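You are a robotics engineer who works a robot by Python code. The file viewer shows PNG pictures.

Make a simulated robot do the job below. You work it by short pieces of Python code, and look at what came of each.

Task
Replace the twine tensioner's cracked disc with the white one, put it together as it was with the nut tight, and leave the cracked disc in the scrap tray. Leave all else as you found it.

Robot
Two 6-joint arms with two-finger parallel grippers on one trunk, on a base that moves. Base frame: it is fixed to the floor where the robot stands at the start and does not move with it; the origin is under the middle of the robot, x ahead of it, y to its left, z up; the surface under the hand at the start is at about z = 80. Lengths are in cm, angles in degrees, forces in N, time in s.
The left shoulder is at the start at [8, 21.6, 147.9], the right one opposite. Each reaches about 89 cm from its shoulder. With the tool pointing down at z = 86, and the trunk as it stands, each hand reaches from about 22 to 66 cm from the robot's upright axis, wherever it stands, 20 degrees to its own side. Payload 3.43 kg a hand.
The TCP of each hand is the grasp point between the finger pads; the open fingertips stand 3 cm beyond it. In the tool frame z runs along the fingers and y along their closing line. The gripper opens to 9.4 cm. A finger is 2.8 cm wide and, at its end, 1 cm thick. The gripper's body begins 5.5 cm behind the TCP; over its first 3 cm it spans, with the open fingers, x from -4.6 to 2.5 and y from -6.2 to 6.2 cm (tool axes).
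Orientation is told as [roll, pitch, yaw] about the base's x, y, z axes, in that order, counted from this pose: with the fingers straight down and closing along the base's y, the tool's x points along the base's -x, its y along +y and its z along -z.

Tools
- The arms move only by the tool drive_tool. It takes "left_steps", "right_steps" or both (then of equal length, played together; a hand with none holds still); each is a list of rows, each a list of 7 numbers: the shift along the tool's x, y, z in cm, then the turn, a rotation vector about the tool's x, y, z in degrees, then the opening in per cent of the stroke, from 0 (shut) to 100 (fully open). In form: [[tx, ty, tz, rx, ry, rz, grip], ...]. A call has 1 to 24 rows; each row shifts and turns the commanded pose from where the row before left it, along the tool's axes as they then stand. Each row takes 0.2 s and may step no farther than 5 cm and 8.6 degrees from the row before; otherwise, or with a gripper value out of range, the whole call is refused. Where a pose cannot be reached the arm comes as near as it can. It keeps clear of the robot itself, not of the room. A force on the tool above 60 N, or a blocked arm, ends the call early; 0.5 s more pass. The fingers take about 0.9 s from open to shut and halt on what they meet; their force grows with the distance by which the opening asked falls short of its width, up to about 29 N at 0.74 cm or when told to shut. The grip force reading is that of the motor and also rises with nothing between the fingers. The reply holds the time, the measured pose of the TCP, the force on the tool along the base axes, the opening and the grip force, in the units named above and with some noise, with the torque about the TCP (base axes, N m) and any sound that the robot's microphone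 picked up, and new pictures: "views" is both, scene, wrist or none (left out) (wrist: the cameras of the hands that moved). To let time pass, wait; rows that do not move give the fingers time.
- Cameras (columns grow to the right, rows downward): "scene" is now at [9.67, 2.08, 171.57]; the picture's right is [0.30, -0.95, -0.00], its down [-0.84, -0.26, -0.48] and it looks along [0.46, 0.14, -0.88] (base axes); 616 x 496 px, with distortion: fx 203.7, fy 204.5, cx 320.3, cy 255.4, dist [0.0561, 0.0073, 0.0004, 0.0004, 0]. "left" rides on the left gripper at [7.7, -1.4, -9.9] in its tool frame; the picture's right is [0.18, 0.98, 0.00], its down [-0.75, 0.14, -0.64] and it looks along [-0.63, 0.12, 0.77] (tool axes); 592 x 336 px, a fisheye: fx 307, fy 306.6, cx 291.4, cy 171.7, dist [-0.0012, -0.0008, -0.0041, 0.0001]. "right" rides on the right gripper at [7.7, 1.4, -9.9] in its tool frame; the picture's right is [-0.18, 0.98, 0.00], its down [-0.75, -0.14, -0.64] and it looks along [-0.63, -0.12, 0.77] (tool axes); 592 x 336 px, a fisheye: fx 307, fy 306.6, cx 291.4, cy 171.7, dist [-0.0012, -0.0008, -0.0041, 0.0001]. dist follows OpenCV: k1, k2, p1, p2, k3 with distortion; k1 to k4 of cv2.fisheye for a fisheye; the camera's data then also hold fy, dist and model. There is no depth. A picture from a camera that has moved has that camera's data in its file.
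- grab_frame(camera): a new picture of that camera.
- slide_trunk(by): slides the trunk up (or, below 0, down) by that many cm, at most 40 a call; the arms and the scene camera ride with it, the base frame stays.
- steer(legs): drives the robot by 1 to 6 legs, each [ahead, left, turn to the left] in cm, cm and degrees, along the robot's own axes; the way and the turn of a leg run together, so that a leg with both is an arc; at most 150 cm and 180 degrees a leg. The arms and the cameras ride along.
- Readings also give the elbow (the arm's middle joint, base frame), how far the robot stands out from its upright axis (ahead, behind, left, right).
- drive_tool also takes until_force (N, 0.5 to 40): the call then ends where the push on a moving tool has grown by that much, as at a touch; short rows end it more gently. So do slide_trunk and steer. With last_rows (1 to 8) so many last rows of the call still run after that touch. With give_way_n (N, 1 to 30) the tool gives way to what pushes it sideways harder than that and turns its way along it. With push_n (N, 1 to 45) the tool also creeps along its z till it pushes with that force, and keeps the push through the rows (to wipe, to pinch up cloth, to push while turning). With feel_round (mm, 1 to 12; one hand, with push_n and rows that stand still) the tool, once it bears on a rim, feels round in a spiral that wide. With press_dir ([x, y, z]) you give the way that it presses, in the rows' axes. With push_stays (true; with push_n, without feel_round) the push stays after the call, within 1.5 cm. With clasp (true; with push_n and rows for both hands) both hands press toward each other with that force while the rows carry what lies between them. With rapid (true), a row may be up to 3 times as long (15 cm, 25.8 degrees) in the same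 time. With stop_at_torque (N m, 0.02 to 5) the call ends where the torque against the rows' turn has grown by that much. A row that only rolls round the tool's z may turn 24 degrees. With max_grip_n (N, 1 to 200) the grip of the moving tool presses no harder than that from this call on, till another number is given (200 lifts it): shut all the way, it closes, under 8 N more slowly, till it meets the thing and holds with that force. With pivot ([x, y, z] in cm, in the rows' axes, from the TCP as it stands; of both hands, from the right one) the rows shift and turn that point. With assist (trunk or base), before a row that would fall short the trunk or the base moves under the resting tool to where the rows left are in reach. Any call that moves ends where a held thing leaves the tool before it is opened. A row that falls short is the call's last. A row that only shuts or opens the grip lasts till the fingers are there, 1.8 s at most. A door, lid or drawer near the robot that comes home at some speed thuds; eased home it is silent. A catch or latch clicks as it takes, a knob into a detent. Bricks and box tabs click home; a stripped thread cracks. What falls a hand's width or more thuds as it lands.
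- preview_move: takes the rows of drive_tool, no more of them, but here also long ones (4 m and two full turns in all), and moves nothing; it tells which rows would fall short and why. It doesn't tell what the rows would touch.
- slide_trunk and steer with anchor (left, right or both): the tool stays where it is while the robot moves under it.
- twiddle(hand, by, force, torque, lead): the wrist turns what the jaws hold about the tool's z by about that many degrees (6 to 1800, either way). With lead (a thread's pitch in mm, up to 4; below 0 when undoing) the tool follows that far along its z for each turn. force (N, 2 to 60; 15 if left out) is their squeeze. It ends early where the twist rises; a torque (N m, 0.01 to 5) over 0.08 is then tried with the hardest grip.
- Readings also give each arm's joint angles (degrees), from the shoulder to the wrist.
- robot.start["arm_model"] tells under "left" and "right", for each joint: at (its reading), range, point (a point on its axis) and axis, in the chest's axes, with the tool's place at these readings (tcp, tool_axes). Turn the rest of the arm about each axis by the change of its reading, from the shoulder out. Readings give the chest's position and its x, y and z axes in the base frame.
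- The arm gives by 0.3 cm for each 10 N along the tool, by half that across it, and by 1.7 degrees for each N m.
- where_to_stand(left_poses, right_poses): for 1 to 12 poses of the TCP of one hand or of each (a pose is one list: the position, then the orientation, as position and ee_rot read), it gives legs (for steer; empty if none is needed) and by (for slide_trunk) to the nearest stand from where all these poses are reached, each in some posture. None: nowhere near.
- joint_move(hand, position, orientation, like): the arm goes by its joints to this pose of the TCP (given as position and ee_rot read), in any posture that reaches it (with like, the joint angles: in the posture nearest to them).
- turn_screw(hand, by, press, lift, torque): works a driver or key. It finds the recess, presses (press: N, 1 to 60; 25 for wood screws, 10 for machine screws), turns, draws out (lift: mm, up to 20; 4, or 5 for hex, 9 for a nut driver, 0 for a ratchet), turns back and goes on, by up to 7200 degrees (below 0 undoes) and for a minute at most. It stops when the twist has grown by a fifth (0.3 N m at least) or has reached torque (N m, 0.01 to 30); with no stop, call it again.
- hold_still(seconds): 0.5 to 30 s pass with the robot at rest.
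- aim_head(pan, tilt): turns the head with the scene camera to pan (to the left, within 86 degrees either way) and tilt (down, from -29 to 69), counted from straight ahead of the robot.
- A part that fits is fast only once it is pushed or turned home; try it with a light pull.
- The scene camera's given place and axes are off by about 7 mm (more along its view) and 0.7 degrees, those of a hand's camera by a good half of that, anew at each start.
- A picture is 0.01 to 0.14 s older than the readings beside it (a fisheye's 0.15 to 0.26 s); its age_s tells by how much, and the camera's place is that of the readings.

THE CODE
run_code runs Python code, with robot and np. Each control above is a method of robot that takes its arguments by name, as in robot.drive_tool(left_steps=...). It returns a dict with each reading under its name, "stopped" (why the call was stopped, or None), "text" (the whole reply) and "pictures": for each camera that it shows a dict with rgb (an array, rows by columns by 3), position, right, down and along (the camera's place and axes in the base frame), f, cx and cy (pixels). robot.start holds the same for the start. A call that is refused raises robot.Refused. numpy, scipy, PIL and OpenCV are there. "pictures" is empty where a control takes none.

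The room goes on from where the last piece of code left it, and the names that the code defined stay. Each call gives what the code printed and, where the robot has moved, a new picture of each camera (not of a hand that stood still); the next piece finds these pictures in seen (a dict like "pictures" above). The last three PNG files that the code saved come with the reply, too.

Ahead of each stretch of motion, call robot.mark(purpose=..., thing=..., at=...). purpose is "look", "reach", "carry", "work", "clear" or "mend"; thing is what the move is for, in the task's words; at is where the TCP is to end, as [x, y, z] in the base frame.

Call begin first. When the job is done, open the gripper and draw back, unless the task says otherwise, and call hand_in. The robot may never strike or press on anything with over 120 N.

Request:
begin()

```text
The code runs in /workdir/runs/start0.
t: 0.0
left_position: [44.6, 26.42, 96.2]
left_ee_rot: [0.0, -0.1, 0.0]
left_ft_force: [-1.1, -0.7, 0.0]
left_wrist_torque: [0.02, 0.02, 0.04]
left_opening: 9.4
left_grasp_force: 0.0
left_joint angles: [7.5, 2.5, 0.0, 102.9, 0.0, -105.4, -7.5]
left_elbow: [13.26, 22.18, 111.53]
right_position: [60.24, -17.75, 107.65]
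right_ee_rot: [0.1, 0.0, 0.0]
right_ft_force: [-0.7, 0.0, 0.6]
right_wrist_torque: [-0.02, 0.02, 0.01]
right_opening: 9.38
right_grasp_force: 0.0
right_joint angles: [-4.2, 31.0, 0.0, 82.7, 0.0, -113.7, 4.2]
right_elbow: [29.66, -20.08, 118.8]
trunk travel left (down, up): [-81.0, 3.0]
robot x, y, heading: [0.23, -0.22, 0.3]
stands out: [64.9, 33.2, 32.6, 30.4]
chest position: [0.11, 0.1, 147.82]
chest axes: [[1.0, 0.0, -0.0002], [0.0, 1.0, 0.0], [0.0002, 0.0, 1.0]]
head pan, tilt: [17.4, 61.0]
at 0 s; pictures: scene, right, left
```

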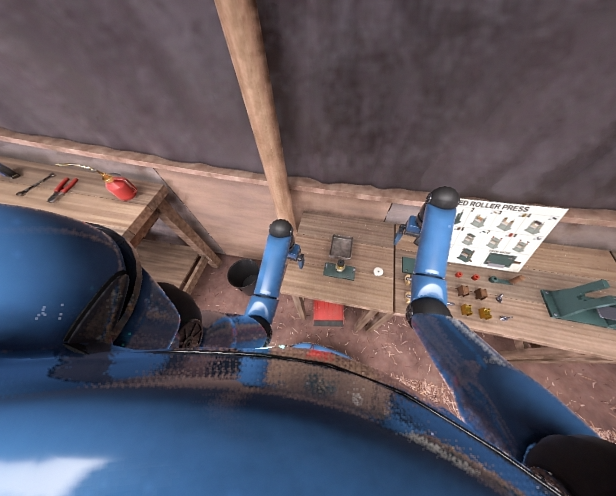

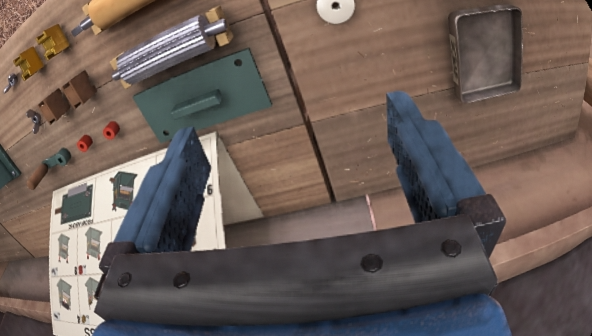

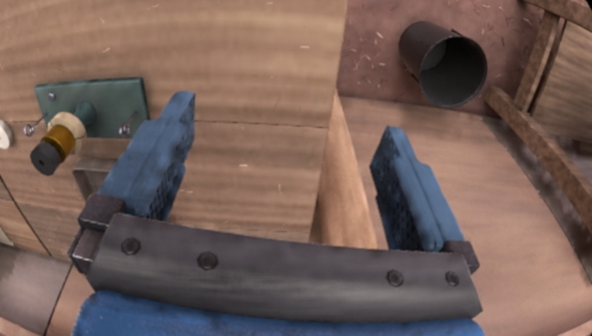

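```python
import cv2, pickle
from PIL import Image
S=robot.start
print(S.keys())
for c,p in S['pictures'].items():
    print(c,{k:v for k,v in p.items() if k!='rgb'})
def crop(p,x0,y0,x1,y1,s,name):
    im=p['rgb'][y0:y1,x0:x1]
    im=cv2.resize(im,None,fx=s,fy=s,interpolation=cv2.INTER_CUBIC)
    Image.fromarray(im).save(name)
crop(S['pictures']['scene'],290,210,420,320,8,'a.png')
crop(S['pictures']['left'],0,60,160,210,6,'b.png')
print(S['arm_model'])
```

```text
dict_keys(['stopped', 'text', 't', 'left_position', 'left_ee_rot', 'left_ft_force', 'left_wrist_torque', 'left_opening', 'left_grasp_force', 'left_joint angles', 'left_elbow', 'right_position', 'right_ee_rot', 'right_ft_force', 'right_wrist_torque', 'right_opening', 'right_grasp_force', 'right_joint angles', 'right_elbow', 'trunk travel left (down, up)', 'robot x, y, heading', 'stands out', 'chest position', 'chest axes', 'head pan, tilt', 'pictures', 'arm_model'])
scene {'position': array([  9.67,   2.08, 171.57]), 'right': array([ 2.990e-01, -9.543e-01, -1.000e-04]), 'down': array([-0.8351, -0.2616, -0.4839]), 'along': array([ 0.4617,  0.1447, -0.8751]), 'f': 203.7, 'cx': 320.3, 'cy': 255.4, 'fy': 204.5, 'dist': array([0.0561, 0.0073, 0.0004, 0.0004, 0.    ]), 'model': 'radial', 'age_s': 0.093}
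right {'position': array([ 52.56, -16.3 , 117.5 ]), 'right': array([ 0.1846,  0.9828, -0.0014]), 'down': array([ 0.7541, -0.1407,  0.6415]), 'along': array([ 0.6303, -0.1195, -0.7672]), 'f': 307.0, 'cx': 291.4, 'cy': 171.7, 'fy': 306.6, 'dist': array([-0.0012, -0.0008, -0.0041,  0.0001]), 'model': 'fisheye', 'age_s': 0.237}
left {'position': array([ 36.91,  25.07, 106.06]), 'right': array([-1.852e-01,  9.827e-01,  2.000e-04]), 'down': array([0.7545, 0.142 , 0.6408]), 'along': array([ 0.6297,  0.1188, -0.7677]), 'f': 307.0, 'cx': 291.4, 'cy': 171.7, 'fy': 306.6, 'dist': array([-0.0012, -0.0008, -0.0041,  0.0001]), 'model': 'fisheye', 'age_s': 0.22}
{'left': {'at': [7.49, 2.51, 0.0, 102.92, 0.0, -105.43, -7.49], 'range': [[-107.0, 107.0], [-66.0, 124.0], [0.0, 0.0], [2.0, 147.0], [-164.0, 164.0], [-115.0, 115.0], [-172.0, 172.0]], 'point': [[7.96, 21.56, 10.21], [7.96, 21.56, 0.02], [8.44, 21.62, -10.84], [13.21, 22.25, -36.02], [23.9, 23.66, -36.88], [44.54, 26.37, -31.13], [44.54, 26.37, -38.13]], 'axis': [[-0.0002, 0.0, 1.0], [0.1304, -0.9915, 0.0], [0.0, 0.0, 0.0], [0.1304, -0.9915, 0.0], [-0.9556, -0.1257, -0.2663], [0.1304, -0.9915, 0.0], [-0.0003, -0.0001, 1.0]], 'slides': [False, False, False, False, False, False, False], 'tcp': [44.54, 26.37, -51.63], 'tool_axes': [[-1.0, -0.0001, -0.0003], [-0.0001, 1.0, 0.0001], [0.0003, 0.0001, -1.0]]}, 'right': {'at': [-4.2, 31.0, 0.0, 82.74, 0.0, -113.75, 4.2], 'range': [[-107.0, 107.0], [-66.0, 124.0], [0.0, 0.0], [2.0, 147.0], [-164.0, 164.0], [-115.0, 115.0], [-172.0, 172.0]], 'point': [[7.96, -21.57, 10.21], [7.96, -21.57, 0.02], [13.55, -21.15, -9.3], [29.75, -19.96, -29.13], [40.52, -19.17, -28.43], [60.23, -17.73, -19.73], [60.23, -17.73, -26.73]], 'axis': [[0.0002, 0.0, -1.0], [0.0733, -0.9973, 0.0], [0.0, 0.0, 0.0],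 [0.0733, -0.9973, 0.0], [0.9128, 0.0671, 0.4029], [0.0732, -0.9973, 0.0001], [0.0002, -0.0001, -1.0]], 'slides': [False, False, False, False, False, False, False], 'tcp': [60.23, -17.73, -40.23], 'tool_axes': [[-1.0, 0.0, -0.0002], [0.0, 1.0, -0.0001], [0.0002, -0.0001, -1.0]]}}
at 0 s; pictures: a.png, b.png
```

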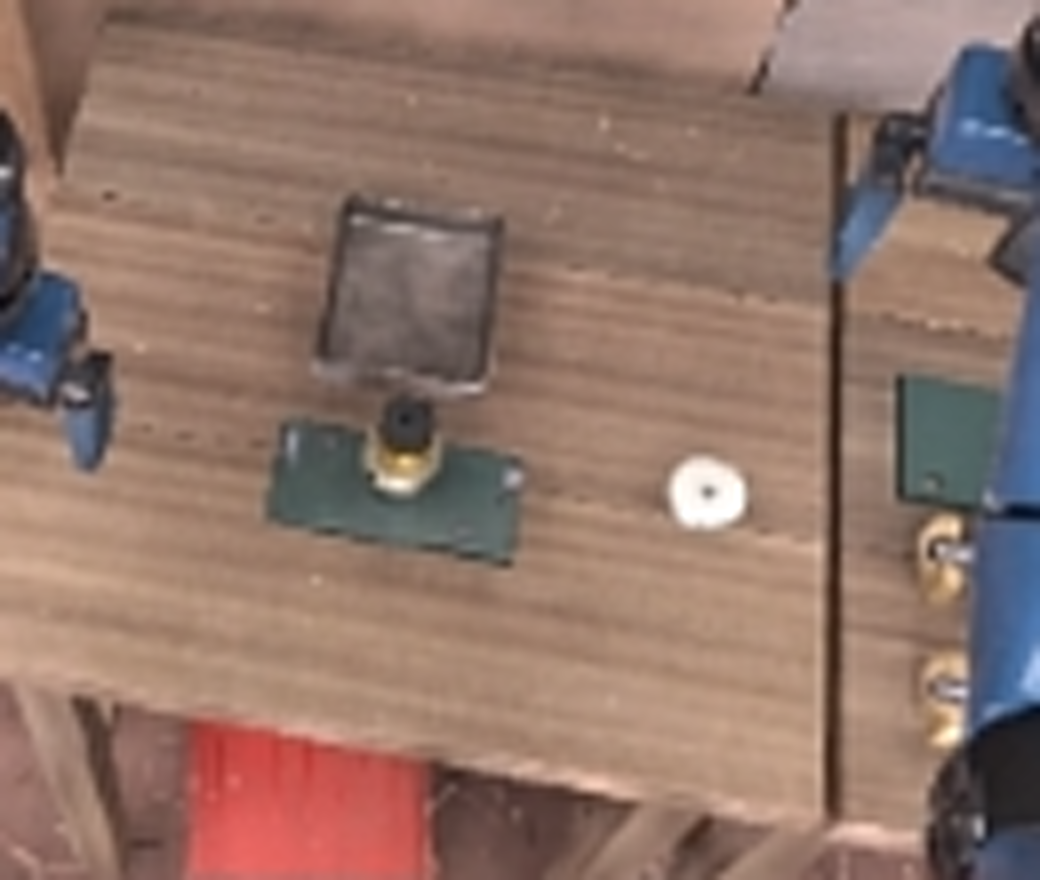

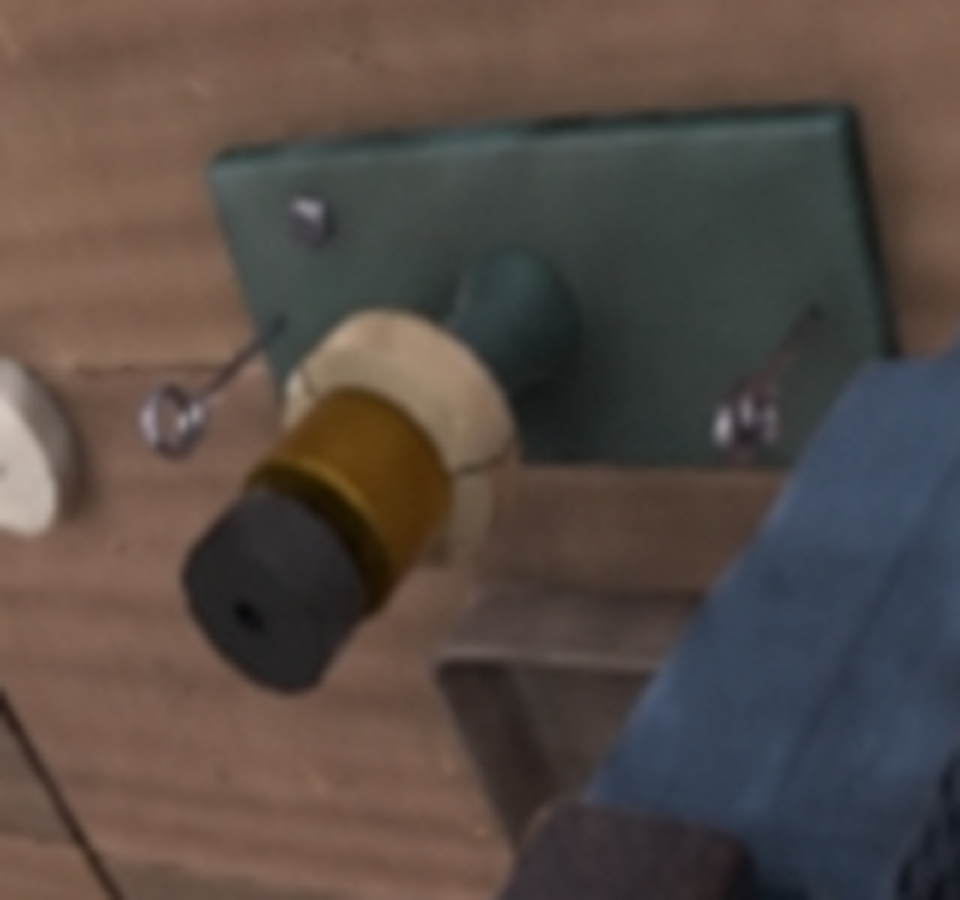

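```python
from scipy.spatial.transform import Rotation as Rot
def Kof(p): return np.array([[p['f'],0,p['cx']],[0,p['fy'],p['cy']],[0,0,1.]])
def ray(p,u,v):
    pt=np.array([[[u,v]]],float)
    if p['model']=='fisheye':
        x=(u-p['cx'])/p['f']; y=(v-p['cy'])/p['fy']; td=np.hypot(x,y); k=p['dist']; th=td
        for _ in range(20):
            th=td/(1+k[0]*th**2+k[1]*th**4+k[2]*th**6+k[3]*th**8)
        d=np.array([x/td*np.sin(th),y/td*np.sin(th),np.cos(th)])
    else:
        n=cv2.undistortPoints(pt,Kof(p),np.array(p['dist']))[0,0]; d=np.array([n[0],n[1],1.])
    w=d[0]*p['right']+d[1]*p['down']+d[2]*p['along']
    return np.array(p['position'],float),w/np.linalg.norm(w)
def proj(p,X):
    X=np.atleast_2d(np.array(X,float))-p['position']
    c=np.stack([X@p['right'],X@p['down'],X@p['along']],1)
    if p['model']=='fisheye':
        r=np.hypot(c[:,0],c[:,1]); th=np.arctan2(r,c[:,2]); k=p['dist']
        td=th*(1+k[0]*th**2+k[1]*th**4+k[2]*th**6+k[3]*th**8)
        return np.stack([p['cx']+p['f']*td*c[:,0]/r,p['cy']+p['fy']*td*c[:,1]/r],1)
    return cv2.projectPoints(c,np.zeros(3),np.zeros(3),Kof(p),np.array(p['dist']))[0][:,0]
def onz(p,u,v,z):
    o,d=ray(p,u,v); return o+d*(z-o[2])/d[2]
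def tri(*obs):
    A=np.zeros((3,3));b=np.zeros(3);R=[]
    for p,u,v in obs:
        o,d=ray(p,u,v); M=np.eye(3)-np.outer(d,d);A+=M;b+=M@o;R.append((o,M))
    X=np.linalg.solve(A,b)
    return X.round(2),[round(float(np.linalg.norm(M@(X-o))),2) for o,M in R]
P0=S['pictures']; sc,L0,R0=P0['scene'],P0['left'],P0['right']
def sp(x,y): return (sc,290+(x+.5)/8-.5,210+(y+.5)/8-.5)
def lp(x,y): return (L0,(x+.5)/6-.5,60+(y+.5)/6-.5)
print('nut top',tri(sp(408,415),lp(247,615)))
print('plate c1',tri(sp(512,563),lp(212,170)))
print('plate c2',tri(sp(265,520),lp(845,118)))
print('eye R',tri(sp(513,477),lp(172,420)))
print('eye L',tri(sp(292,437),lp(745,420)))
print('white',tri(sp(708,491),(R0,336,5.5)))
print('white z81', onz(*sp(708,491),81), onz(R0,336,5.5,81))
for a in [(348,200),(503,215),(487,390),(315,370)]: print('tray',onz(*sp(*a),83))
print(tri(sp(503,215),(R0,462,100)),tri(sp(348,200),(R0,521,93)))
crop(R0,290,0,560,120,4,'a.png')
```

```text
nut top (array([52.81,  6.04, 89.89]), [0.25, 0.25])
plate c1 (array([50.46, -1.98, 80.33]), [0.6, 0.6])
plate c2 (array([48.49, 12.92, 80.74]), [0.58, 0.58])
eye R (array([53.66, -0.63, 84.43]), [0.34, 0.34])
eye L (array([52.15, 12.52, 84.54]), [0.28, 0.28])
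white (array([ 59.12, -12.35,  78.67]), [0.35, 0.35])
white z81 [ 57.64734656 -12.25135453  81.        ] [ 58.93560103 -12.32447535  81.        ]
tray [70.3138623  14.04878664 83.        ]
tray [72.18607641  4.07023935 83.        ]
tray [59.27805264  2.07939766 83.        ]
tray [57.45835036 12.56524441 83.        ]
(array([73.04,  4.12, 82.01]), [0.13, 0.13]) (array([71.64, 14.28, 82.47]), [0.8, 0.8])
at 0 s; pictures: a.png
```

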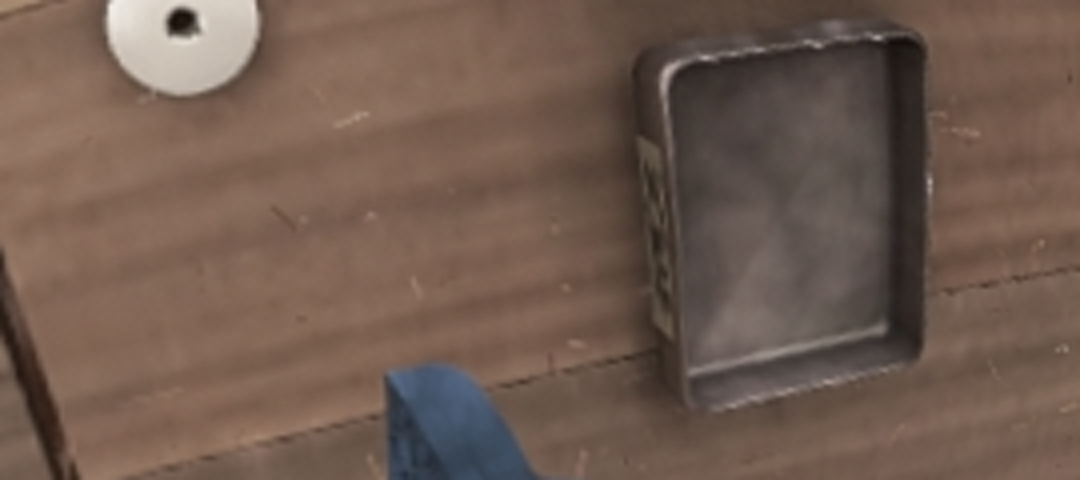

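```python
print('table edge',onz(*sp(0,680),80),onz(*sp(830,825),80),onz(*sp(835,115),80))
print('red box',onz(*sp(190,722),15),onz(sc,314,326,15),onz(sc,342,327,15),'base',onz(sc,315,345,30))
for name,l,r in [('nut L',[[52.8,6,91,0,0,0],[52.8,6,100,0,0,0]],None),
                 ('tray L',[[64,8,85,0,0,0],[64,8,92,0,0,0]],None),
                 ('white L',[[58.5,-12.3,83,0,0,0]],None),
                 ('nut R',None,[[52.8,6,87,0,0,0],[52.8,6,100,0,0,0]]),
                 ('white R',None,[[58.5,-12.3,83,0,0,0]]),
                 ('tray R',None,[[63,7,85,0,0,0],[63,7,92,0,0,0]]),
                 ('all',[[52.8,6,91,0,0,0],[52.8,6,100,0,0,0]],[[52.8,6,87,0,0,0],[52.8,6,100,0,0,0],[58.5,-12.3,83,0,0,0],[63,7,85,0,0,0],[63,7,92,0,0,0]])]:
    kw={}
    if l: kw['left_poses']=l
    if r: kw['right_poses']=r
    try:
        o=robot.where_to_stand(**kw); print(name,o['text'])
    except Exception as e: print(name,e)
```

```text
table edge [34.02971024 24.63725034 80.        ] [ 40.20691533 -22.01970835  80.        ] [ 89.23174346 -15.89421968  80.        ]
red box [52.9136148 21.3682787 15.       ] [34.67403625 14.77159402 15.        ] [40.17263728 -4.97081104 15.        ] base [21.70167891  9.3876209  30.        ]
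nut L legs: [[7.5, 0.0, 0.0]]
by: 0.0
tray L legs: [[15.0, 0.0, 0.0]]
by: -10.0
white L legs: [[7.5, -15.0, 0.0]]
by: -20.0
nut R legs: [[7.5, 7.5, 0.0], [0.0, 0.0, 15.0]]
by: 0.0
white R legs: [[7.5, 0.0, 0.0]]
by: -20.0
tray R legs: [[15.0, 0.0, 0.0], [0.0, 0.0, 15.0]]
by: -10.0
all legs: [[15.0, 0.0, 0.0], [0.0, 0.0, 15.0]]
by: 0.0
at 0 s; pictures: scene
```

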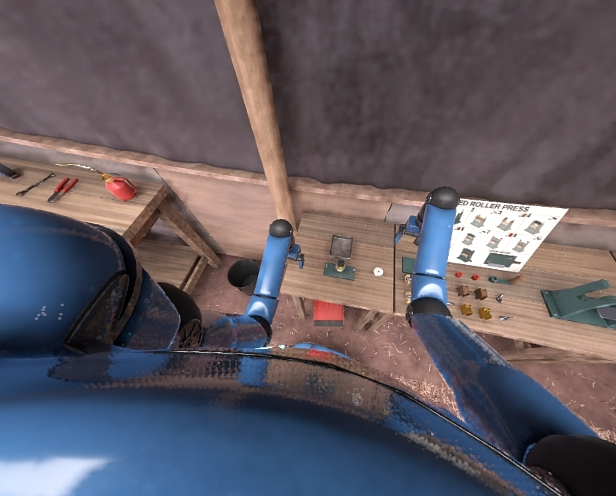

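```python
RZ0=np.diag([-1.,1,-1])
def Rof(rpy): return Rot.from_euler('xyz',rpy,degrees=True).as_matrix()@RZ0
def rpyof(R): return Rot.from_matrix(R@RZ0).as_euler('xyz',degrees=True)
st={k:v for k,v in S.items()}
def upd(o):
    for k,v in o.items():
        if k not in('pictures',): st[k]=v
    return o
def pose(h): return np.array(st[h+'_position'],float),Rof(st[h+'_ee_rot'])
def rows_from(p,R,poses,grips):
    rows=[]
    for (p2,R2),g in zip(poses,grips):
        t=R.T@(p2-p); r=Rot.from_matrix(R.T@R2).as_rotvec(degrees=True)
        rows.append([*map(float,t),*map(float,r),float(g)]); p,R=p2,R2
    return rows
def pv(h,tg):
    p,R=pose(h)
    rows=rows_from(p,R,[(np.array(t[:3],float),Rof(t[3:6])) for t in tg],[100]*len(tg))
    o=robot.preview_move(**{h+'_steps':rows}); print(h,tg,'\n  ',o['text'])
pv('left',[[52.8,6,100,0,0,0],[52.8,6,90,0,0,0],[52.8,6,85,0,0,0]])
pv('left',[[52.8,6,100,0,0,0],[63,8,92,0,0,0],[63,8,84,0,0,0]])
pv('left',[[58.5,-12.3,92,0,0,0],[58.5,-12.3,83,0,0,0]])
pv('right',[[52.8,6,100,0,0,0],[52.8,6,90,0,0,0],[52.8,6,85,0,0,0]])
pv('right',[[58.5,-12.3,92,0,0,0],[58.5,-12.3,83,0,0,0]])
pv('right',[[52.8,6,100,0,0,0],[63,7,92,0,0,0],[63,7,84,0,0,0]])
```

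```text
left [[52.8, 6, 100, 0, 0, 0], [52.8, 6, 90, 0, 0, 0], [52.8, 6, 85, 0, 0, 0]] 
   every row is in reach
left [[52.8, 6, 100, 0, 0, 0], [63, 8, 92, 0, 0, 0], [63, 8, 84, 0, 0, 0]] 
   left hand would fall short: row 3 (row 3: the arm is stretched; short by 5.1 cm and 0.0 degrees; the last pose is in reach with the trunk moved by -15.0 cm; with assist the robot looks for a place from which the rows are in reach)
left [[58.5, -12.3, 92, 0, 0, 0], [58.5, -12.3, 83, 0, 0, 0]] 
   left hand would fall short: row 1, 2 (row 1: the arm would meet the other arm; short by 4.9 cm and 0.0 degrees; no clear posture reaches the last pose from here; it does with the base 0.0 cm ahead and -10.0 to the left and the trunk moved by -15.0; with assist the robot looks for a place from which the rows are in reach)
right [[52.8, 6, 100, 0, 0, 0], [52.8, 6, 90, 0, 0, 0], [52.8, 6, 85, 0, 0, 0]] 
   every row is in reach
right [[58.5, -12.3, 92, 0, 0, 0], [58.5, -12.3, 83, 0, 0, 0]] 
   every row is in reach
right [[52.8, 6, 100, 0, 0, 0], [63, 7, 92, 0, 0, 0], [63, 7, 84, 0, 0, 0]] 
   right hand would fall short: row 2, 3 (row 2: the arm is stretched; short by 3.3 cm and 0.0 degrees; the last pose is in reach with the trunk moved by -15.0 cm; with assist the robot looks for a place from which the rows are in reach)
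at 0 s; pictures: scene
```

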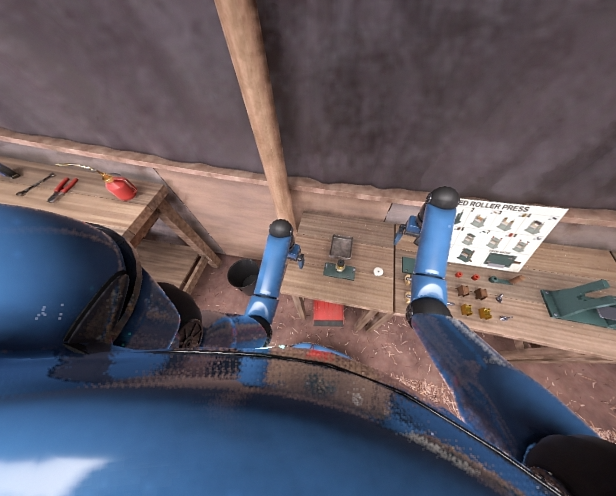

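```python
p=robot.grab_frame(camera='scene')
print(p.keys())
q=p['pictures']['scene']
crop(q,220,250,420,380,5,'a.png')
for uv in [(293,308),(303,320),(362,330),(378,330),(315,326),(342,326),(310,343),(290,345),(345,355)]:
    print(uv,onz(q,*uv,0).round(1),onz(q,*uv,25).round(1))
```

```text
dict_keys(['stopped', 'text', 'taken', 'pictures'])
(293, 308) [45.4 37.3  0. ] [40.2 32.2 25. ]
(303, 320) [38.8 26.   0. ] [34.5 22.5 25. ]
(362, 330) [ 45.8 -21.3   0. ] [ 40.5 -17.9  25. ]
(378, 330) [ 49.6 -33.3   0. ] [ 43.8 -28.1  25. ]
(315, 326) [37.3 15.2  0. ] [33.3 13.3 25. ]
(342, 326) [43.8 -5.5  0. ] [38.9 -4.4 25. ]
(310, 343) [24.4 15.1  0. ] [22.3 13.2 25. ]
(290, 345) [18.6 29.3  0. ] [17.3 25.3 25. ]
(345, 355) [ 24.6 -12.6   0. ] [ 22.5 -10.5  25. ]
at 0 s; pictures: a.png
```

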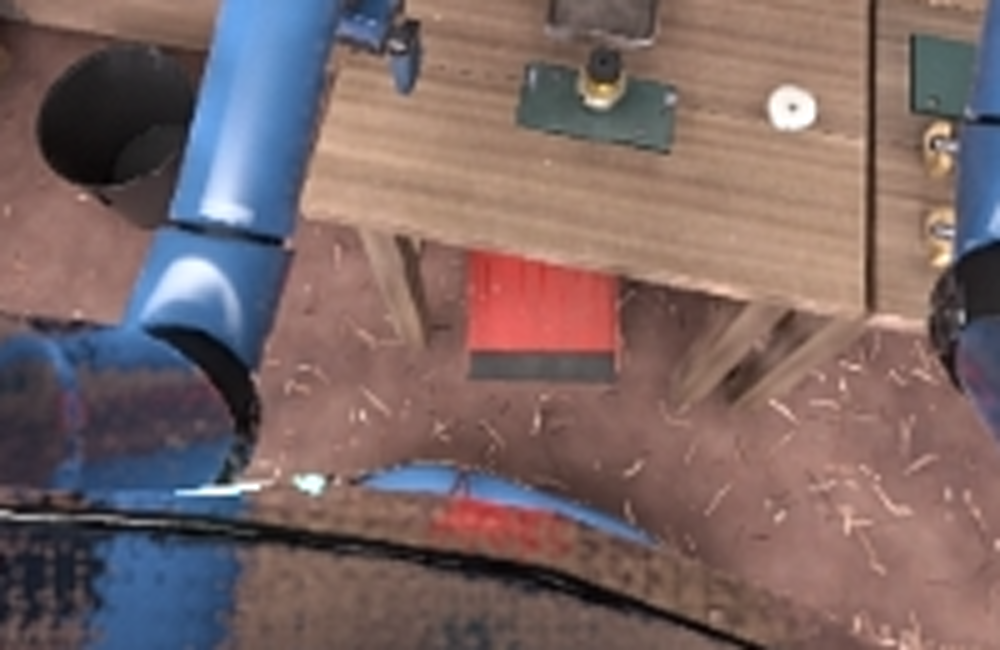

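```python
def show(o,keys=None):
    print({k:o[k] for k in o if k not in ('text','pictures','chest axes','stands out','head pan, tilt') and 'elbow' not in k})
robot.mark(purpose='reach',thing="twine tensioner's nut",at=[44.0,37.0,96.2])
o=upd(robot.steer(legs=[[7,0,13]]))
print(o['text'])
sc1=o['pictures']['scene']
crop(sc1,290,190,450,320,6,'a.png')
```

```text
t: 1.9
left_position: [44.57, 36.81, 96.06]
left_ee_rot: [0.1, 0.0, 13.1]
left_ft_force: [-0.4, 0.8, 0.5]
left_wrist_torque: [-0.02, 0.01, 0.02]
left_opening: 9.4
left_grasp_force: 0.0
left_joint angles: [7.5, 2.5, 0.0, 102.9, 0.0, -105.4, -7.5]
left_elbow: [14.8, 25.52, 111.9]
right_position: [69.81, -2.7, 107.56]
right_ee_rot: [0.0, 0.1, 13.1]
right_ft_force: [0.4, -0.7, -0.3]
right_wrist_torque: [0.01, 0.01, 0.03]
right_opening: 9.38
right_grasp_force: 0.0
right_joint angles: [-4.2, 31.0, 0.0, 82.7, 0.0, -113.8, 4.2]
right_elbow: [40.58, -12.09, 118.78]
trunk travel left (down, up): [-81.0, 3.0]
robot x, y, heading: [7.17, 0.9, 13.0]
stands out: [64.9, 40.3, 34.6, 34.0]
chest position: [7.03, 0.98, 147.77]
chest axes: [[0.9738, 0.2273, -0.0007], [-0.2273, 0.9738, -0.0005], [0.0005, 0.0006, 1.0]]
head pan, tilt: [17.4, 61.1]
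at 2 s; pictures: scene, right, left, a.png
```

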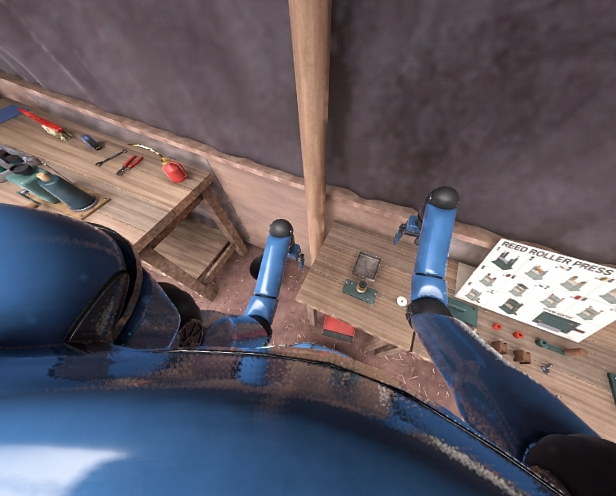

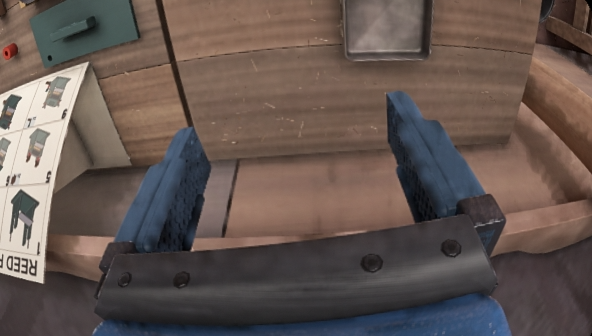

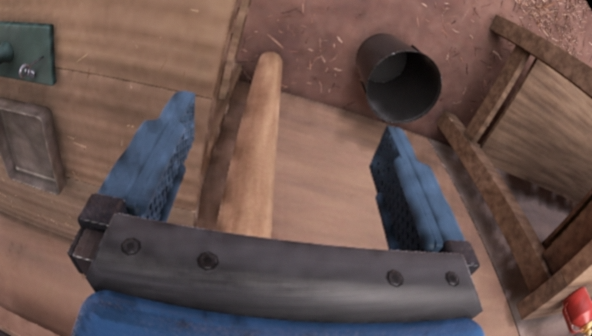

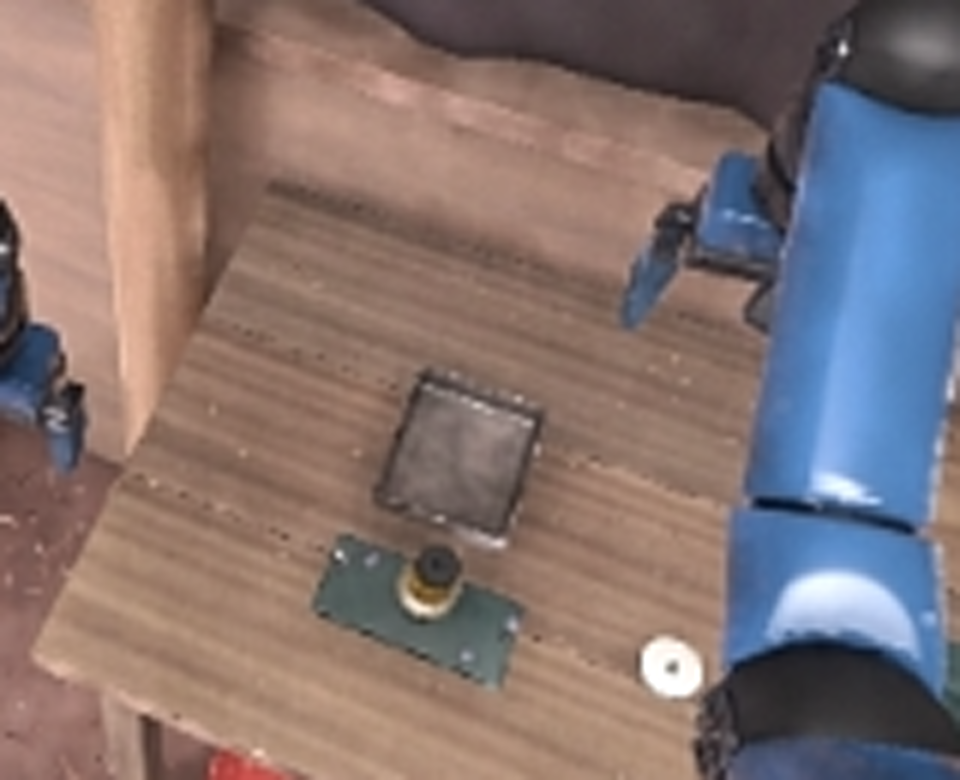

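```python
from scipy.spatial.transform import Slerp
views={'L0':L0,'R0':R0,'L1':seen['left'],'R1':seen['right']}
vpose={'L0':(np.array(S['left_position']),Rof(S['left_ee_rot'])),'R0':(np.array(S['right_position']),Rof(S['right_ee_rot'])),'L1':pose('left'),'R1':pose('right')}
CAM={}
for h,k in (('left','L0'),('right','R0')):
    p,R=vpose[k]; c=views[k]
    CAM[h]=dict(pos=R.T@(c['position']-p),right=R.T@c['right'],down=R.T@c['down'],along=R.T@c['along'])
print(CAM)
def virt(h,p,rpy):
    R=Rof(rpy); c=dict(L0); m=CAM[h]
    c.update(position=np.array(p)+R@m['pos'],right=R@m['right'],down=R@m['down'],along=R@m['along']); return c
T=[[52.8,6,90],[52.8,6,85],[52.8,6,81],[58.5,-12.3,81]]
for p,y in [([54,-17,96],55),([52,-16,94],65),([52,-17,94],75),([50,-16,94],60),([53,-16,93],85)]:
    print(p,y,proj(virt('right',p,[0,0,y]),T).round(0).tolist())
for p,y in [([47,11,96],-15),([46,14,95],-40),([47,16,95],-50),([47,10,95],-35)]:
    print(p,y,proj(virt('left',p,[0,0,y]),T).round(0).tolist())
```

```text
{'left': {'pos': array([ 7.67277935, -1.35      , -9.87340656]), 'right': array([ 1.85199369e-01,  9.82700000e-01, -5.23234509e-04]), 'down': array([-0.75561726,  0.142     , -0.63948217]), 'along': array([-0.62835915,  0.1188    ,  0.76879786])}, 'right': {'pos': array([ 7.68      ,  1.46718928, -9.84745427]), 'right': array([-0.1846    ,  0.98279606,  0.00311531]), 'down': array([-0.7541    , -0.13958016, -0.64174459]), 'along': array([-0.6303    , -0.12083883,  0.76699026])}}
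[54, -17, 96] 55 [[463.0, 247.0], [448.0, 211.0], [437.0, 186.0], [294.0, 118.0]]
[52, -16, 94] 65 [[414.0, 284.0], [404.0, 245.0], [396.0, 218.0], [257.0, 133.0]]
[52, -17, 94] 75 [[380.0, 299.0], [373.0, 261.0], [368.0, 233.0], [249.0, 135.0]]
[50, -16, 94] 60 [[414.0, 285.0], [404.0, 246.0], [396.0, 219.0], [248.0, 147.0]]
[53, -16, 93] 85 [[352.0, 310.0], [347.0, 269.0], [344.0, 241.0], [240.0, 122.0]]
[47, 11, 96] -15 [[225.0, 180.0], [235.0, 140.0], [241.0, 116.0], [106.0, 174.0]]
[46, 14, 95] -40 [[242.0, 225.0], [248.0, 181.0], [253.0, 154.0], [166.0, 238.0]]
[47, 16, 95] -50 [[238.0, 233.0], [245.0, 190.0], [249.0, 162.0], [187.0, 252.0]]
[47, 10, 95] -35 [[271.0, 198.0], [275.0, 154.0], [276.0, 128.0], [166.0, 218.0]]
at 2 s; pictures: none, as the robot has not moved
```

```python
from scipy.interpolate import PchipInterpolator
grip={'left':100.,'right':100.}
def path(h,wps,n=None,vmax=3.5,wmax=7.0,start=None):
    """wps: list of (pos, rpy, grip). returns rows"""
    p0,R0_=start if start else pose(h)
    Ps=[p0]+[np.array(w[0],float) for w in wps]; Rs=[R0_]+[Rof(w[1]) for w in wps]; G=[grip[h]]+[w[2] for w in wps]
    d=[0]
    for i in range(1,len(Ps)):
        a=np.degrees(Rot.from_matrix(Rs[i-1].T@Rs[i]).magnitude())
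        d.append(d[-1]+max(np.linalg.norm(Ps[i]-Ps[i-1])/vmax,a/wmax,0.3))
    d=np.array(d)
    if n is None: n=int(min(24,max(2,np.ceil(d[-1]*1.3)+1)))
    t=np.arange(1,n+1)/n
    s=(0.45*t+0.55*(3*t**2-2*t**3))*d[-1]; s[-1]=d[-1]
    if len(Ps)>2: Pi=PchipInterpolator(d,np.array(Ps))(s)
    else: Pi=Ps[0]+np.outer(s/d[-1],Ps[1]-Ps[0])
    Ri=Slerp(d,Rot.from_matrix(np.array(Rs)))(s).as_matrix()
    Gi=np.interp(s,d,G)
    return rows_from(p0,R0_,list(zip(Pi,Ri)),Gi)
log=[]
def go(left=None,right=None,n=None,vmax=3.5,wmax=7.0,check=True,tail=0,**kw):
    W={h:w for h,w in (('left',left),('right',right)) if w}
    if n is None: n=max(len(path(h,w,None,vmax,wmax)) for h,w in W.items())
    A={h+'_steps':path(h,w,n,vmax,wmax)+[[0,0,0,0,0,0,float(w[-1][2])]]*tail for h,w in W.items()}
    if check:
        t=robot.preview_move(**A)['text']
        if 'every row is in reach' not in t: print('PREVIEW:',t); return None
    o=upd(robot.drive_tool(**A,**kw))
    for h,w in W.items(): grip[h]=float(w[-1][2])
    brief(o,W.keys()); return o
def brief(o,hs=('left','right')):
    print('t',o['t'],'stopped',o['stopped'],{k:o[k] for k in o if 'sound' in k or 'heard' in k})
    for h in hs: print(' ',h,o[h+'_position'],o[h+'_ee_rot'],'F',o[h+'_ft_force'],'T',o[h+'_wrist_torque'],'open',o[h+'_opening'],'gf',o[h+'_grasp_force'])
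def snap(h,name,n=4):
    ps=[robot.grab_frame(camera=h)['pictures'][h] for _ in range(n)]
    c=dict(ps[-1]); c['rgb']=np.mean([q['rgb'] for q in ps],0).round().astype(np.uint8)
    for k in ('position','right','down','along'): c[k]=np.mean([q[k] for q in ps],0)
    views[name]=c
    m=CAM[h]; A=np.stack([m['right'],m['down'],m['along']],1); B=np.stack([c['right'],c['down'],c['along']],1)
    R=Rot.from_matrix(B@np.linalg.inv(A)).as_matrix(); vpose[name]=(c['position']-R@m['pos'],R)
    return c
print(proj(virt('right',[53,-15.5,95],[0,0,28]),T).round(0).tolist())
robot.mark(purpose='reach',thing="twine tensioner's nut",at=[47,9,95.5])
o=go(left=[([47,9,95.5],[0,0,-25],100)],right=[([53,-15.5,95],[0,0,28],100)])
snap('left','L2');snap('right','R2')
crop(views['L2'],170,70,370,240,5,'a.png')
```

```text
[[534.0, 187.0], [508.0, 152.0], [489.0, 129.0], [308.0, 121.0]]
t 4.9 stopped None {}
  left [46.96, 8.86, 95.53] [0.1, 0.1, -24.7] F [0.6, 0.5, -0.5] T [-0.03, 0.01, 0.0] open 9.4 gf 0.0
  right [52.91, -15.7, 95.03] [-0.1, -0.3, 28.0] F [0.1, -0.1, -1.1] T [0.01, 0.0, 0.02] open 9.38 gf 0.1
at 5 s; pictures: scene, right, left, a.png
```

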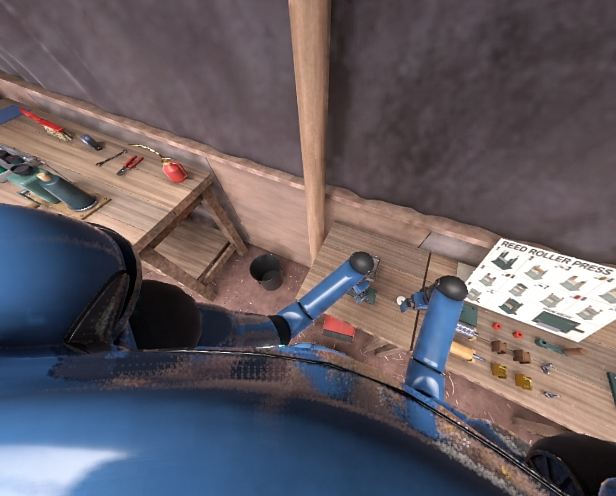

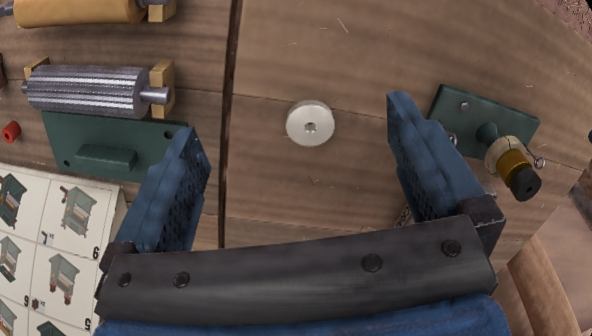

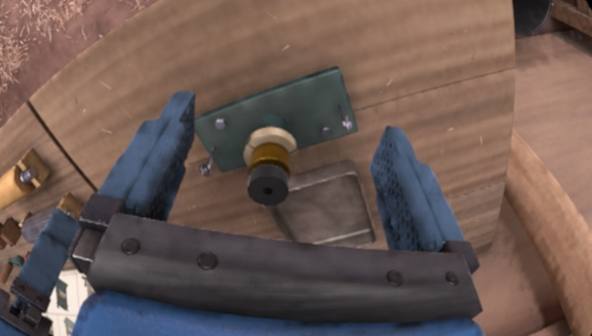

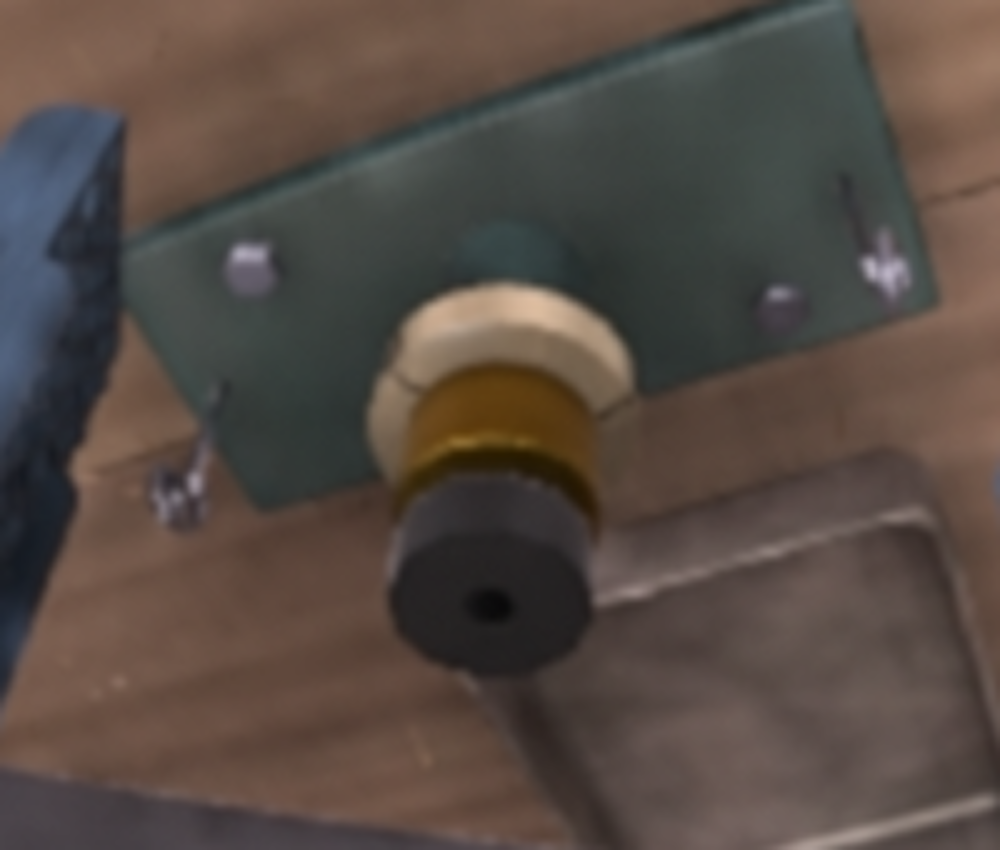

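```python
snap('left','L2',8);snap('right','R2',8)
def cropg(p,x0,y0,x1,y1,s,name,gam=0.7,pts=None,lines=None):
    im=p['rgb'][y0:y1,x0:x1].astype(float)/255
    im=(255*im**gam).astype(np.uint8)
    im=cv2.resize(im,None,fx=s,fy=s,interpolation=cv2.INTER_CUBIC)
    if lines is not None:
        for Lx,col in lines:
            uv=(proj(p,Lx)-[x0,y0]+.5)*s-.5
            cv2.polylines(im,[(uv*16).round().astype(np.int32)],False,col,1,cv2.LINE_AA,4)
    if pts is not None:
        for u,v in (proj(p,pts)-[x0,y0]+.5)*s-.5: cv2.drawMarker(im,(int(round(u)),int(round(v))),(255,0,0),cv2.MARKER_CROSS,10,1)
    if name: Image.fromarray(im).save(name)
    return im
cropg(views['R2'],425,75,560,210,8,'a.png')
cropg(views['R2'],275,90,345,160,12,'b.png',1.3)
cropg(views['L2'],225,105,315,215,10,'c.png',0.6)
```

```text
at 5 s; pictures: a.png, b.png, c.png
```

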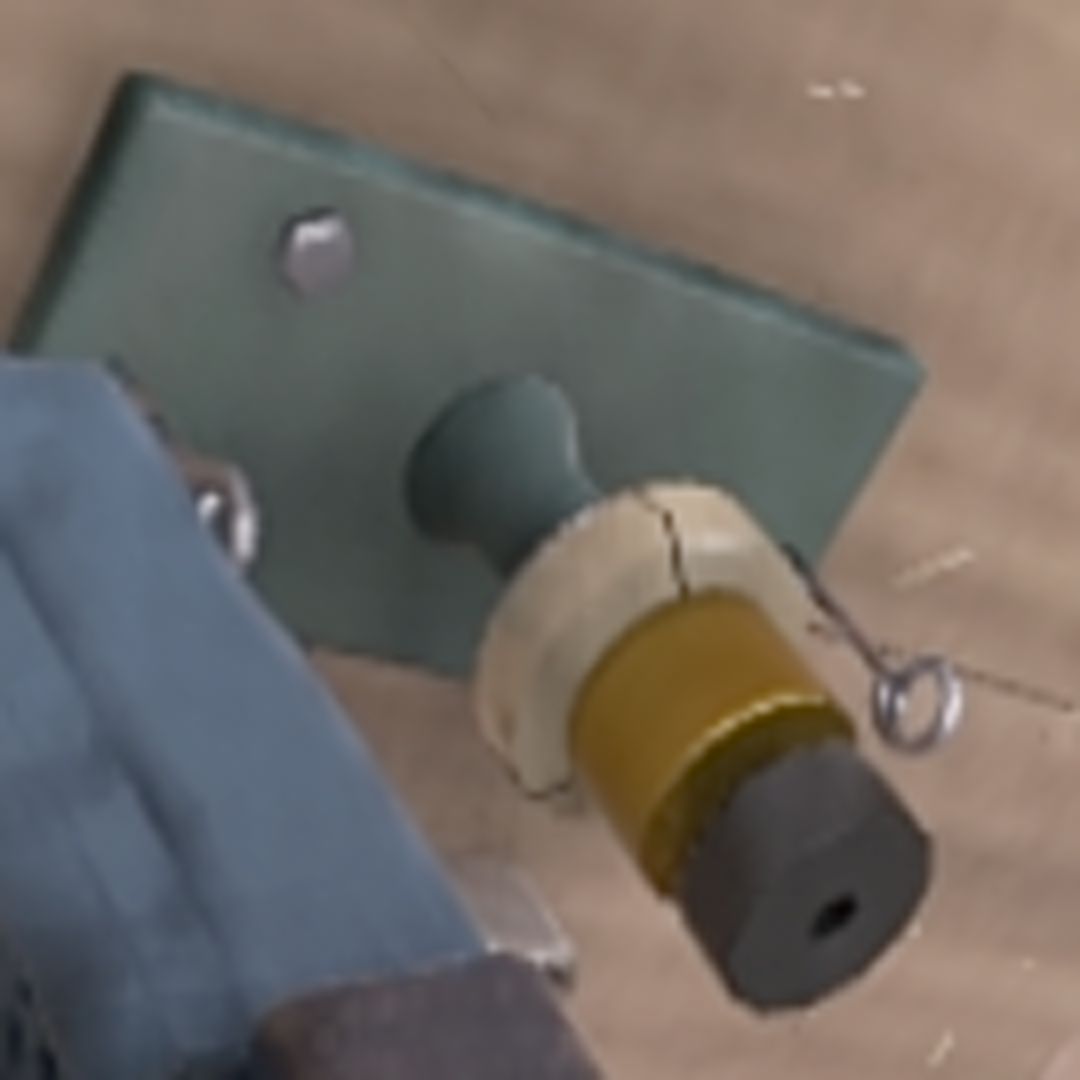

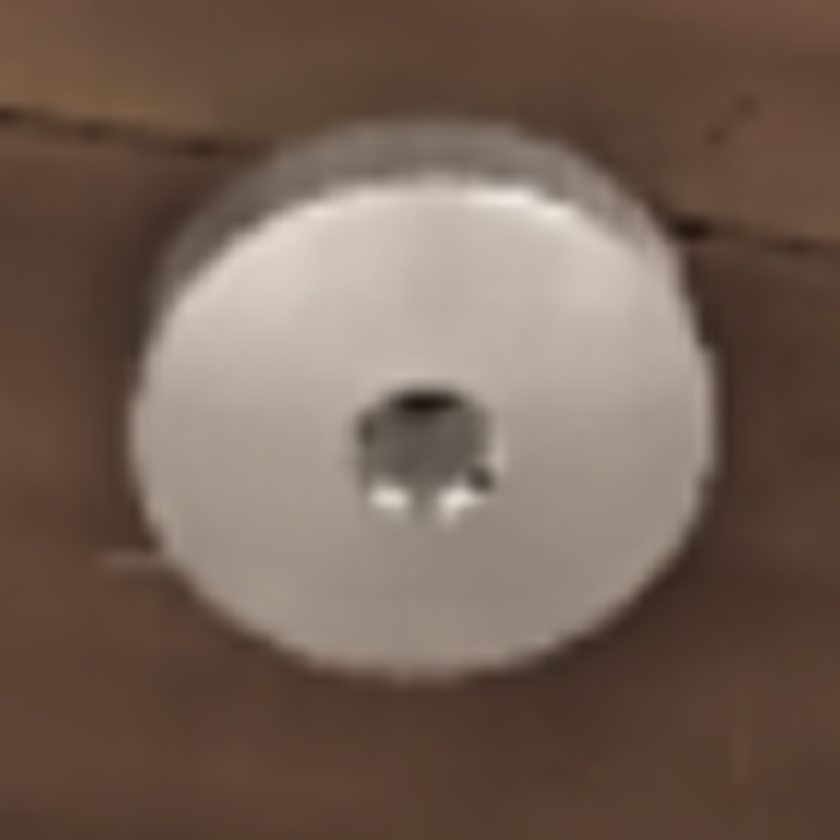

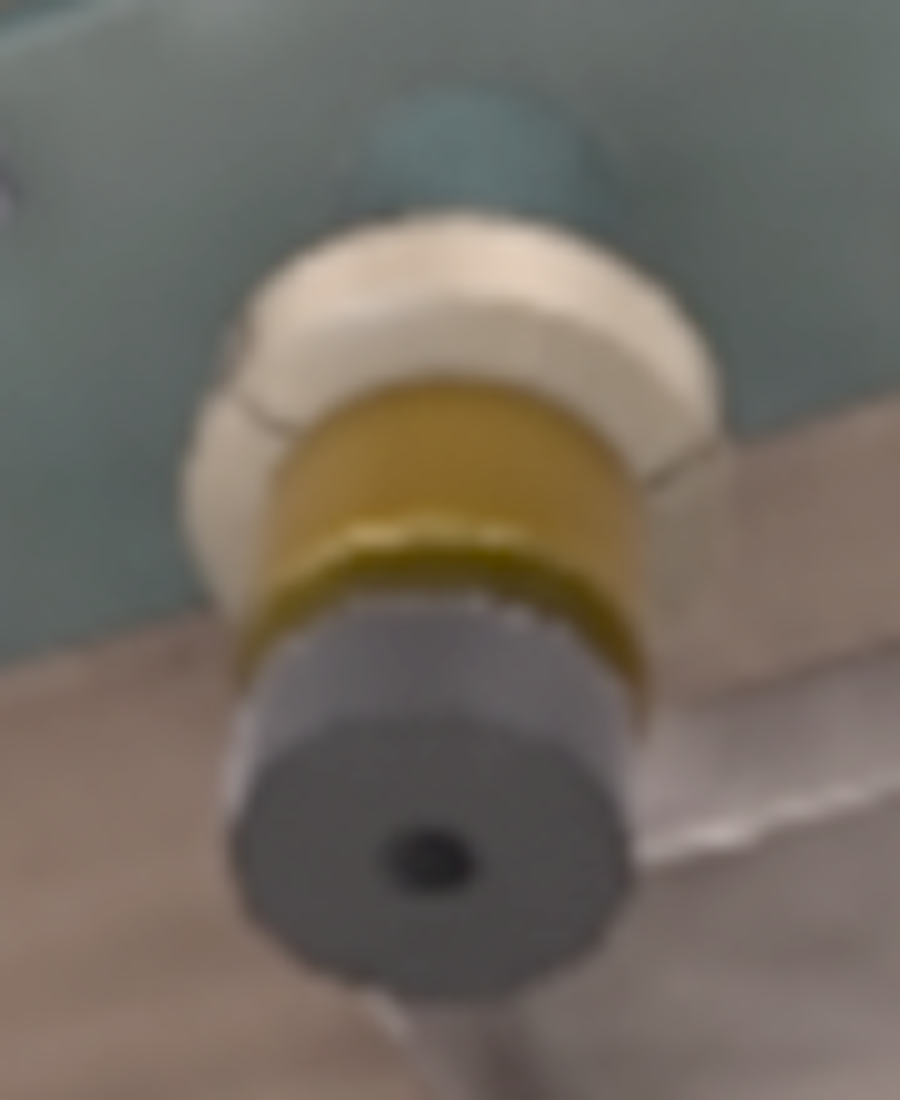

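```python
def rect(p,x0,x1,y0,y1,z,res):
    xs=np.arange(x1,x0,-res); ys=np.arange(y1,y0,-res)
    X,Y=np.meshgrid(xs,ys,indexing='ij')
    P=np.stack([X.ravel(),Y.ravel(),np.full(X.size,z)],1)
    uv=proj(p,P).astype(np.float32)
    return cv2.remap(p['rgb'],uv[:,0].reshape(X.shape),uv[:,1].reshape(X.shape),cv2.INTER_CUBIC)
def lab(im,t):
    im=im.copy(); cv2.putText(im,t,(5,20),cv2.FONT_HERSHEY_SIMPLEX,0.7,(255,255,0),2); return im
ims={k:lab(rect(views[k],34,88,-22,32,80,0.1),k) for k in ['L0','L1','L2','R0','R1','R2']}
Image.fromarray(np.vstack([np.hstack([ims[k] for k in ['L0','L1','L2']]),np.hstack([ims[k] for k in ['R0','R1','R2']])])).save('a.png')
def cp(k,x0,y0,s,x,y): return (views[k],x0+(x+.5)/s-.5,y0+(y+.5)/s-.5)
print('nut',tri(lp(247,615),cp('L2',225,105,10,432,860)),tri(lp(247,615),cp('L2',225,105,10,432,860),cp('R2',425,75,8,835,914)))
print('screw',tri(lp(308,222),cp('L2',170,70,5,251,270),cp('R2',425,75,8,318,256)))
print('white',tri((R0,335.3,5.2),cp('R2',275,90,12,425,450)))
```

```text
nut (array([53.5 ,  5.58, 89.55]), [0.02, 0.02]) (array([53.24,  5.8 , 89.88]), [0.12, 0.11, 0.09])
screw (array([51.66,  1.09, 81.32]), [0.12, 0.16, 0.15])
white (array([ 58.68, -12.37,  81.92]), [0.14, 0.14])
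at 5 s; pictures: a.png
```

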